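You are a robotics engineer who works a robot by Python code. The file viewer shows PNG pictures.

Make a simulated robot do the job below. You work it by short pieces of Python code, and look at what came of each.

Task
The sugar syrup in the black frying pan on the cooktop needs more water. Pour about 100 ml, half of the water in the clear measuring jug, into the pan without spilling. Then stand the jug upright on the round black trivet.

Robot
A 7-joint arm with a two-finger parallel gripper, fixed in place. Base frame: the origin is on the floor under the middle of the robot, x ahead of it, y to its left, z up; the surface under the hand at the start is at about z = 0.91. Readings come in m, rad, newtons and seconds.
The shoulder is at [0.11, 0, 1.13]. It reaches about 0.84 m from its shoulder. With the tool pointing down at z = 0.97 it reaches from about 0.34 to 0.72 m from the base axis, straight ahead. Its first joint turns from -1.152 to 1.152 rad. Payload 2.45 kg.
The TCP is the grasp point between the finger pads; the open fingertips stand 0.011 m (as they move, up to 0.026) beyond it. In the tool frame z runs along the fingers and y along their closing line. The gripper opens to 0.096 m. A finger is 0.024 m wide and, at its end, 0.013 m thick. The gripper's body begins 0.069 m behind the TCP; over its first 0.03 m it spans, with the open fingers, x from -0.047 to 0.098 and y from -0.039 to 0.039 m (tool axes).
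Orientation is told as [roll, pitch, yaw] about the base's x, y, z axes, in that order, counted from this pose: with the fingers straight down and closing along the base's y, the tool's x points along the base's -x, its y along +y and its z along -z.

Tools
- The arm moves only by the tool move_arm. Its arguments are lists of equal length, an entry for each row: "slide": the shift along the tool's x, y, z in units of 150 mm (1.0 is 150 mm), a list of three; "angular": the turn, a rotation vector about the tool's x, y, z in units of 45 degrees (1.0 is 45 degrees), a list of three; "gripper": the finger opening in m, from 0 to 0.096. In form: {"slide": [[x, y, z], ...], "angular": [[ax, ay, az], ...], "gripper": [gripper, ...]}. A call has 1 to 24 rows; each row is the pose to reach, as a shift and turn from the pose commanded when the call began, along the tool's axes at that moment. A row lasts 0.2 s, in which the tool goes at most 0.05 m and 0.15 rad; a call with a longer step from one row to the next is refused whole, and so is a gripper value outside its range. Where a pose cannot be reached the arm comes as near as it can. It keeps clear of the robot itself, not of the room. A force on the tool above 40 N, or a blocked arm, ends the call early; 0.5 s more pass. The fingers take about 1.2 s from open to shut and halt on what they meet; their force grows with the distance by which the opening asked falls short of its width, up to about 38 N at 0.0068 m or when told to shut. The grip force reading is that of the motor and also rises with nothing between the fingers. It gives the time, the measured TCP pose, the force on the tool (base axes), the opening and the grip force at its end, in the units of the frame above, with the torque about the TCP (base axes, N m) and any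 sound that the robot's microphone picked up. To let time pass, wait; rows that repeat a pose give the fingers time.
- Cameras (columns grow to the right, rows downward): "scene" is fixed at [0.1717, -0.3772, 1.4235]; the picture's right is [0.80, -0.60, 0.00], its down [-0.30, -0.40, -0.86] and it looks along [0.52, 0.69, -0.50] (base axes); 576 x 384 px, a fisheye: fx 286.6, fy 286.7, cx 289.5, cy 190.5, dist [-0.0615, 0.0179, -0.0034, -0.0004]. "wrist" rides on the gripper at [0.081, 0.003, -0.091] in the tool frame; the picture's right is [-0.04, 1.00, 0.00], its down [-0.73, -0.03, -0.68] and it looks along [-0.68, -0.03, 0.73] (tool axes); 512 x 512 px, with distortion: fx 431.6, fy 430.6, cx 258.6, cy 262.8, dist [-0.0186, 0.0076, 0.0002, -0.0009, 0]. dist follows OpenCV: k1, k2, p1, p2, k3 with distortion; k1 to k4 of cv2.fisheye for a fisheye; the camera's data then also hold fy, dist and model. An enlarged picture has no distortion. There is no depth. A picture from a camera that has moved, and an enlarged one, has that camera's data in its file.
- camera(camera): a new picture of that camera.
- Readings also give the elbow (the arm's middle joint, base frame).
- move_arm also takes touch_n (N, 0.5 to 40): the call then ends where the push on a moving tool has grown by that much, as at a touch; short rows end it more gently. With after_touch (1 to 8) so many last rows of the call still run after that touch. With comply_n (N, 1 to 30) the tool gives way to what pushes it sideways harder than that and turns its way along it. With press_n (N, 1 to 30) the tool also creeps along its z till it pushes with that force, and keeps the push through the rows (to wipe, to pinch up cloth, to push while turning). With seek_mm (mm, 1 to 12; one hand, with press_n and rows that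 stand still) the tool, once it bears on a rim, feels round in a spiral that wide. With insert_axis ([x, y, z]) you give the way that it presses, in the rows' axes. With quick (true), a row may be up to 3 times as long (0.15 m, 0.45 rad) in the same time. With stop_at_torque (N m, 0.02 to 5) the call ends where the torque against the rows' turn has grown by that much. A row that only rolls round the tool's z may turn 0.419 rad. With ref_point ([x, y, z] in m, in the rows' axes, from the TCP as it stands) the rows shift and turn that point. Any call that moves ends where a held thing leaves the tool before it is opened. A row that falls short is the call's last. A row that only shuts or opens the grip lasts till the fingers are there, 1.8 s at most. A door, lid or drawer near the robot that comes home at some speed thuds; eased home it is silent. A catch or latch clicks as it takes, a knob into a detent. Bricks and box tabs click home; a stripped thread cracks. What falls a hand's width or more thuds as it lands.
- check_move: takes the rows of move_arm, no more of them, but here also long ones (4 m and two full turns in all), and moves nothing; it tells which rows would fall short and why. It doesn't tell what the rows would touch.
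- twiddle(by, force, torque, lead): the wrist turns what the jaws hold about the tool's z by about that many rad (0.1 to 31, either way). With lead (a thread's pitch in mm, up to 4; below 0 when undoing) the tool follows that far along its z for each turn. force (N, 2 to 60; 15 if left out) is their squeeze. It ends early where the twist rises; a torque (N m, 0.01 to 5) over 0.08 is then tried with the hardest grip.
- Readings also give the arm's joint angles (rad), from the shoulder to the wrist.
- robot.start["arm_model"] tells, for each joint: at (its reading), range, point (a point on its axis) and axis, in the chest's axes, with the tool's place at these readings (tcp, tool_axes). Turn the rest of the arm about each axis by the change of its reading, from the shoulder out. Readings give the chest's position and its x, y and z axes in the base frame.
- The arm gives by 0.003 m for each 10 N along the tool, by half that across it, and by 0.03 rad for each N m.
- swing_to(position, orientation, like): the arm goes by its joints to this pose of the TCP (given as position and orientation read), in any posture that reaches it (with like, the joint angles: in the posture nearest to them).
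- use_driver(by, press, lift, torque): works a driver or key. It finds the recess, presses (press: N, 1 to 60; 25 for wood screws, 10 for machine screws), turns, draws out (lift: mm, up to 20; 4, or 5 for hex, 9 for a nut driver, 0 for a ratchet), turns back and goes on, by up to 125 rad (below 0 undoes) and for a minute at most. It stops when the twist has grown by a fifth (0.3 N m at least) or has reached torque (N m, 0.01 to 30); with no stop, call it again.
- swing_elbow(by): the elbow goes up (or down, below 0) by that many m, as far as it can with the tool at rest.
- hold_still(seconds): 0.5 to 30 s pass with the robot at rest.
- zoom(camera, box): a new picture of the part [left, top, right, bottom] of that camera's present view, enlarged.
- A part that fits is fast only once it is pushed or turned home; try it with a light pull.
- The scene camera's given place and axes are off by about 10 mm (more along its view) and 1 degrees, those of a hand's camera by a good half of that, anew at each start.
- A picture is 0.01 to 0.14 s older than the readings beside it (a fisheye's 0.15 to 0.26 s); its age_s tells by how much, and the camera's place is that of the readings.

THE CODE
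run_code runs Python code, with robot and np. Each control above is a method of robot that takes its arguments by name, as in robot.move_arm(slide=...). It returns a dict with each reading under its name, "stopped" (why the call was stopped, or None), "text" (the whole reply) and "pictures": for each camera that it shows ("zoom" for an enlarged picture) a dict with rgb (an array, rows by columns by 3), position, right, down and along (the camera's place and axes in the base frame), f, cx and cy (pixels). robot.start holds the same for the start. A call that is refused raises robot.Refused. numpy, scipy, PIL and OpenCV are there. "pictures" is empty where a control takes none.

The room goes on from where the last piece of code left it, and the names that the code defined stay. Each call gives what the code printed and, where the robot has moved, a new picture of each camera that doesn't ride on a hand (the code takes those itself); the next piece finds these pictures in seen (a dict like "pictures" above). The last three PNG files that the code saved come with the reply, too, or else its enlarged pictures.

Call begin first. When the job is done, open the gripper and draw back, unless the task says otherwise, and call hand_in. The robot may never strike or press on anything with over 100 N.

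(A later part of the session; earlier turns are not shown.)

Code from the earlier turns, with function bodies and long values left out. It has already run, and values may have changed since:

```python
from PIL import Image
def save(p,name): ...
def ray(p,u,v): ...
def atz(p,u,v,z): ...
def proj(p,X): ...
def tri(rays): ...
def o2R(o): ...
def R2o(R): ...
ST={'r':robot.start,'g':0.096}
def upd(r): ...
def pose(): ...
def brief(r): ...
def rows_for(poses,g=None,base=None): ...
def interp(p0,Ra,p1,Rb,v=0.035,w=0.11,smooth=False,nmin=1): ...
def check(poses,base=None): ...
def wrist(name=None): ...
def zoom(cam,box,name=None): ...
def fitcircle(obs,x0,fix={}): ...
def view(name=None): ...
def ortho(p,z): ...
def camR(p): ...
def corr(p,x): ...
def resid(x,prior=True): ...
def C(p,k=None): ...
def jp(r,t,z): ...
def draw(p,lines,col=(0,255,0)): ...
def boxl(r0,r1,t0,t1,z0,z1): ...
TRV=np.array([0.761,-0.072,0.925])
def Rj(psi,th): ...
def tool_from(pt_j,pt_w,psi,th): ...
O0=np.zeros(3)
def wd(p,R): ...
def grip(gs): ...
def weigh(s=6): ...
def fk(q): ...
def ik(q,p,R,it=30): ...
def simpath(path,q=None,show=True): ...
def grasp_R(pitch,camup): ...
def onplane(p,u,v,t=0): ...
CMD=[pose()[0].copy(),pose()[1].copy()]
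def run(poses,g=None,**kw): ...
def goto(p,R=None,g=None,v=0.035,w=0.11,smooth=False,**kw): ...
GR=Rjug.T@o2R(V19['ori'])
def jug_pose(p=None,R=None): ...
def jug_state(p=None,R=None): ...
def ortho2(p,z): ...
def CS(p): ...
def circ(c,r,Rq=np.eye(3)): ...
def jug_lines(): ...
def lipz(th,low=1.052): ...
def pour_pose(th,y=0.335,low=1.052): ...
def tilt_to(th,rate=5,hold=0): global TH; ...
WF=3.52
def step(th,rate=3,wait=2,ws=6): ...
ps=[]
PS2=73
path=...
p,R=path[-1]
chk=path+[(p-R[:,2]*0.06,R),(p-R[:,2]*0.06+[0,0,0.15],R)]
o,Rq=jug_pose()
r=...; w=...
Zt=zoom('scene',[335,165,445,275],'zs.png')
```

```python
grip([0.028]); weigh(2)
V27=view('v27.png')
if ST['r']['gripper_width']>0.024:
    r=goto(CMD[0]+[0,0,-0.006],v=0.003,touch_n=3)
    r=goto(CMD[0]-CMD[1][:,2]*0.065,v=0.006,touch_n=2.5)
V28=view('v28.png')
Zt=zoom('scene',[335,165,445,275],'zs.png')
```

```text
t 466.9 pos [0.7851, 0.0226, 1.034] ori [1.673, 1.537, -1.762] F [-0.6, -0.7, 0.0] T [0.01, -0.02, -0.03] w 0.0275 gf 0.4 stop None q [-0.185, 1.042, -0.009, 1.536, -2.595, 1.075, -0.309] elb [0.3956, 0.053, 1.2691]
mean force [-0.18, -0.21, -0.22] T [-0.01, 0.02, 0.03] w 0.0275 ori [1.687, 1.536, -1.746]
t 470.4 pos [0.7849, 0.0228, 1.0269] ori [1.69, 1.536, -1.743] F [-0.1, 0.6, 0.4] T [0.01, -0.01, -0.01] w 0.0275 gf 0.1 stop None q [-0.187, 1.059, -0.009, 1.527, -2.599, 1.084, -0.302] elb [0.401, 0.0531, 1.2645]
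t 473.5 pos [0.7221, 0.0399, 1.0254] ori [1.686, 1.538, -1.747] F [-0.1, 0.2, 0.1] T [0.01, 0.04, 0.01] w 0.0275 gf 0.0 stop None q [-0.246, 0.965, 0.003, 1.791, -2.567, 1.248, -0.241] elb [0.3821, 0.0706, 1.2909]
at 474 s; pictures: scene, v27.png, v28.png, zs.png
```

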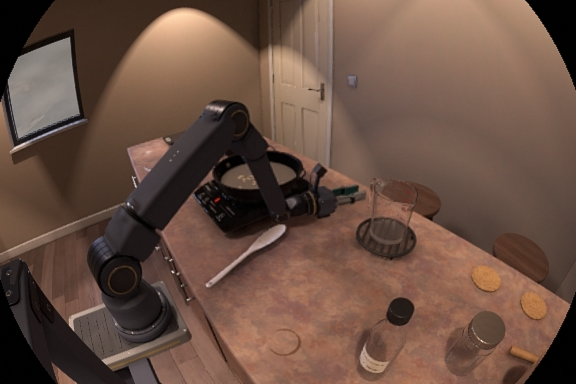

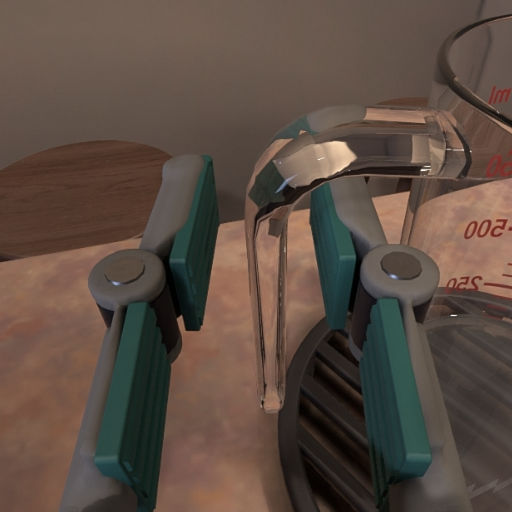

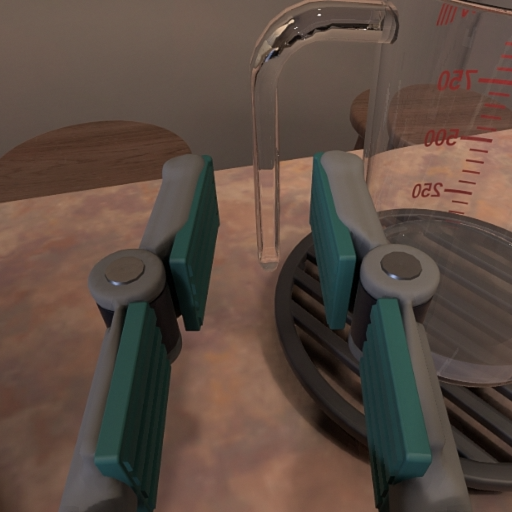

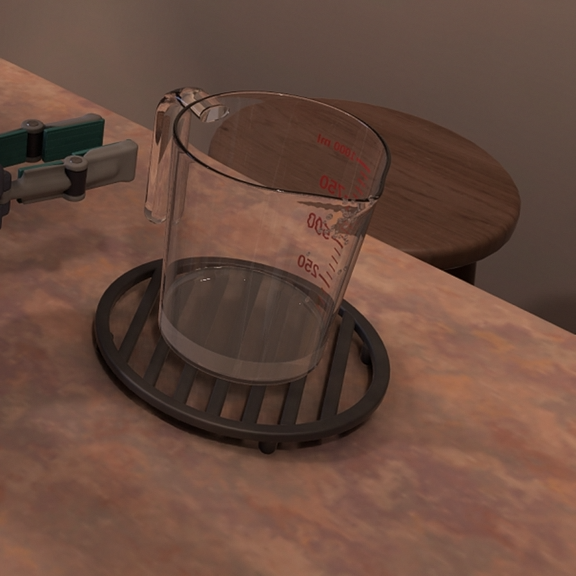

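```python
zoom('wrist',[392,150,512,270],'lvl.png')
r=goto(CMD[0]+[-0.02,0,0.15],v=0.025)
r=goto([0.60,0.0,1.28],Rj(55,0)@GR,g=0.096,v=0.03)
upd(robot.hold_still(seconds=2))
Za=zoom('scene',[170,110,330,250],'fa.png')
Zb=zoom('scene',[250,160,500,384],'fb.png')
```

```text
t 475.8 pos [0.702, 0.0404, 1.1758] ori [1.643, 1.536, -1.792] F [-1.5, 0.0, 0.0] T [-0.01, 0.03, -0.01] w 0.0275 gf 0.1 stop None q [-0.271, 0.548, -0.007, 1.92, -2.47, 1.014, -0.429] elb [0.2929, 0.0501, 1.3897]
t 477.4 pos [0.6004, 0.0032, 1.2798] ori [1.747, 1.538, -1.998] F [0.2, -0.1, 0.1] T [-0.01, -0.04, -0.04] w 0.0953 gf 0.1 stop None q [-0.384, 0.182, -0.005, 2.061, -1.97, 1.124, -0.836] elb [0.1884, 0.0315, 1.4423]
at 479 s; pictures: scene, lvl.png, fa.png, fb.png
```

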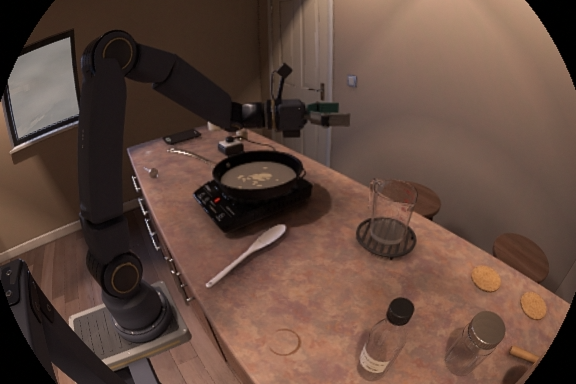

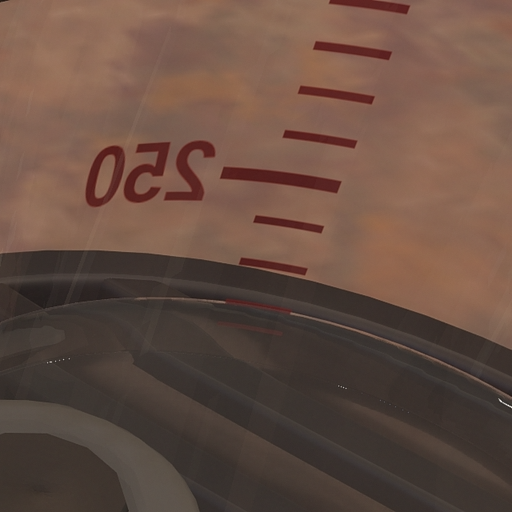

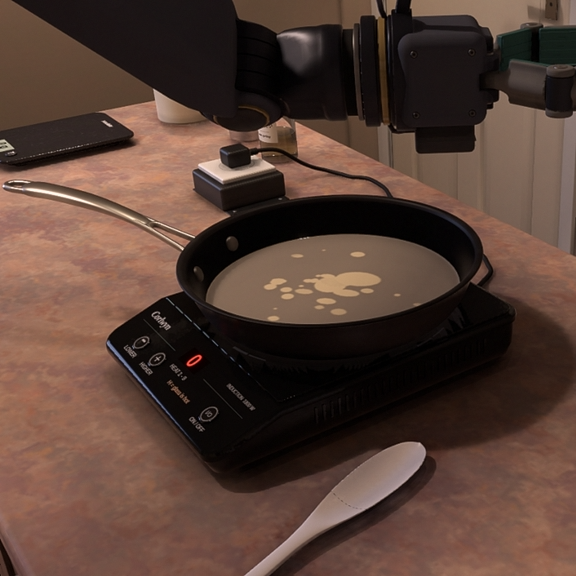

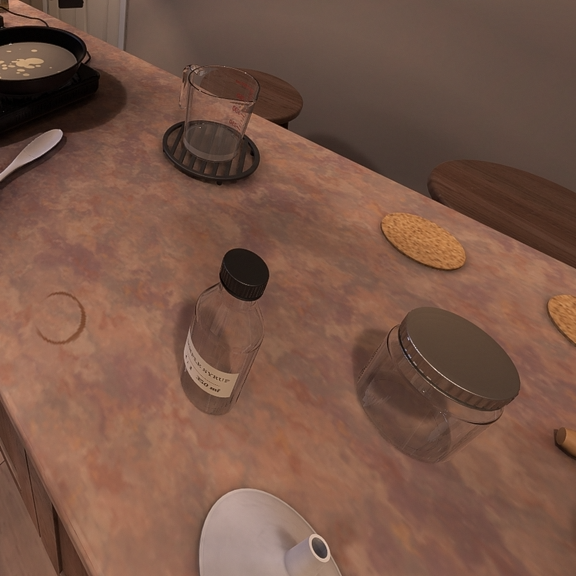

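Request:
hand_in()

```text
Handed in.
```

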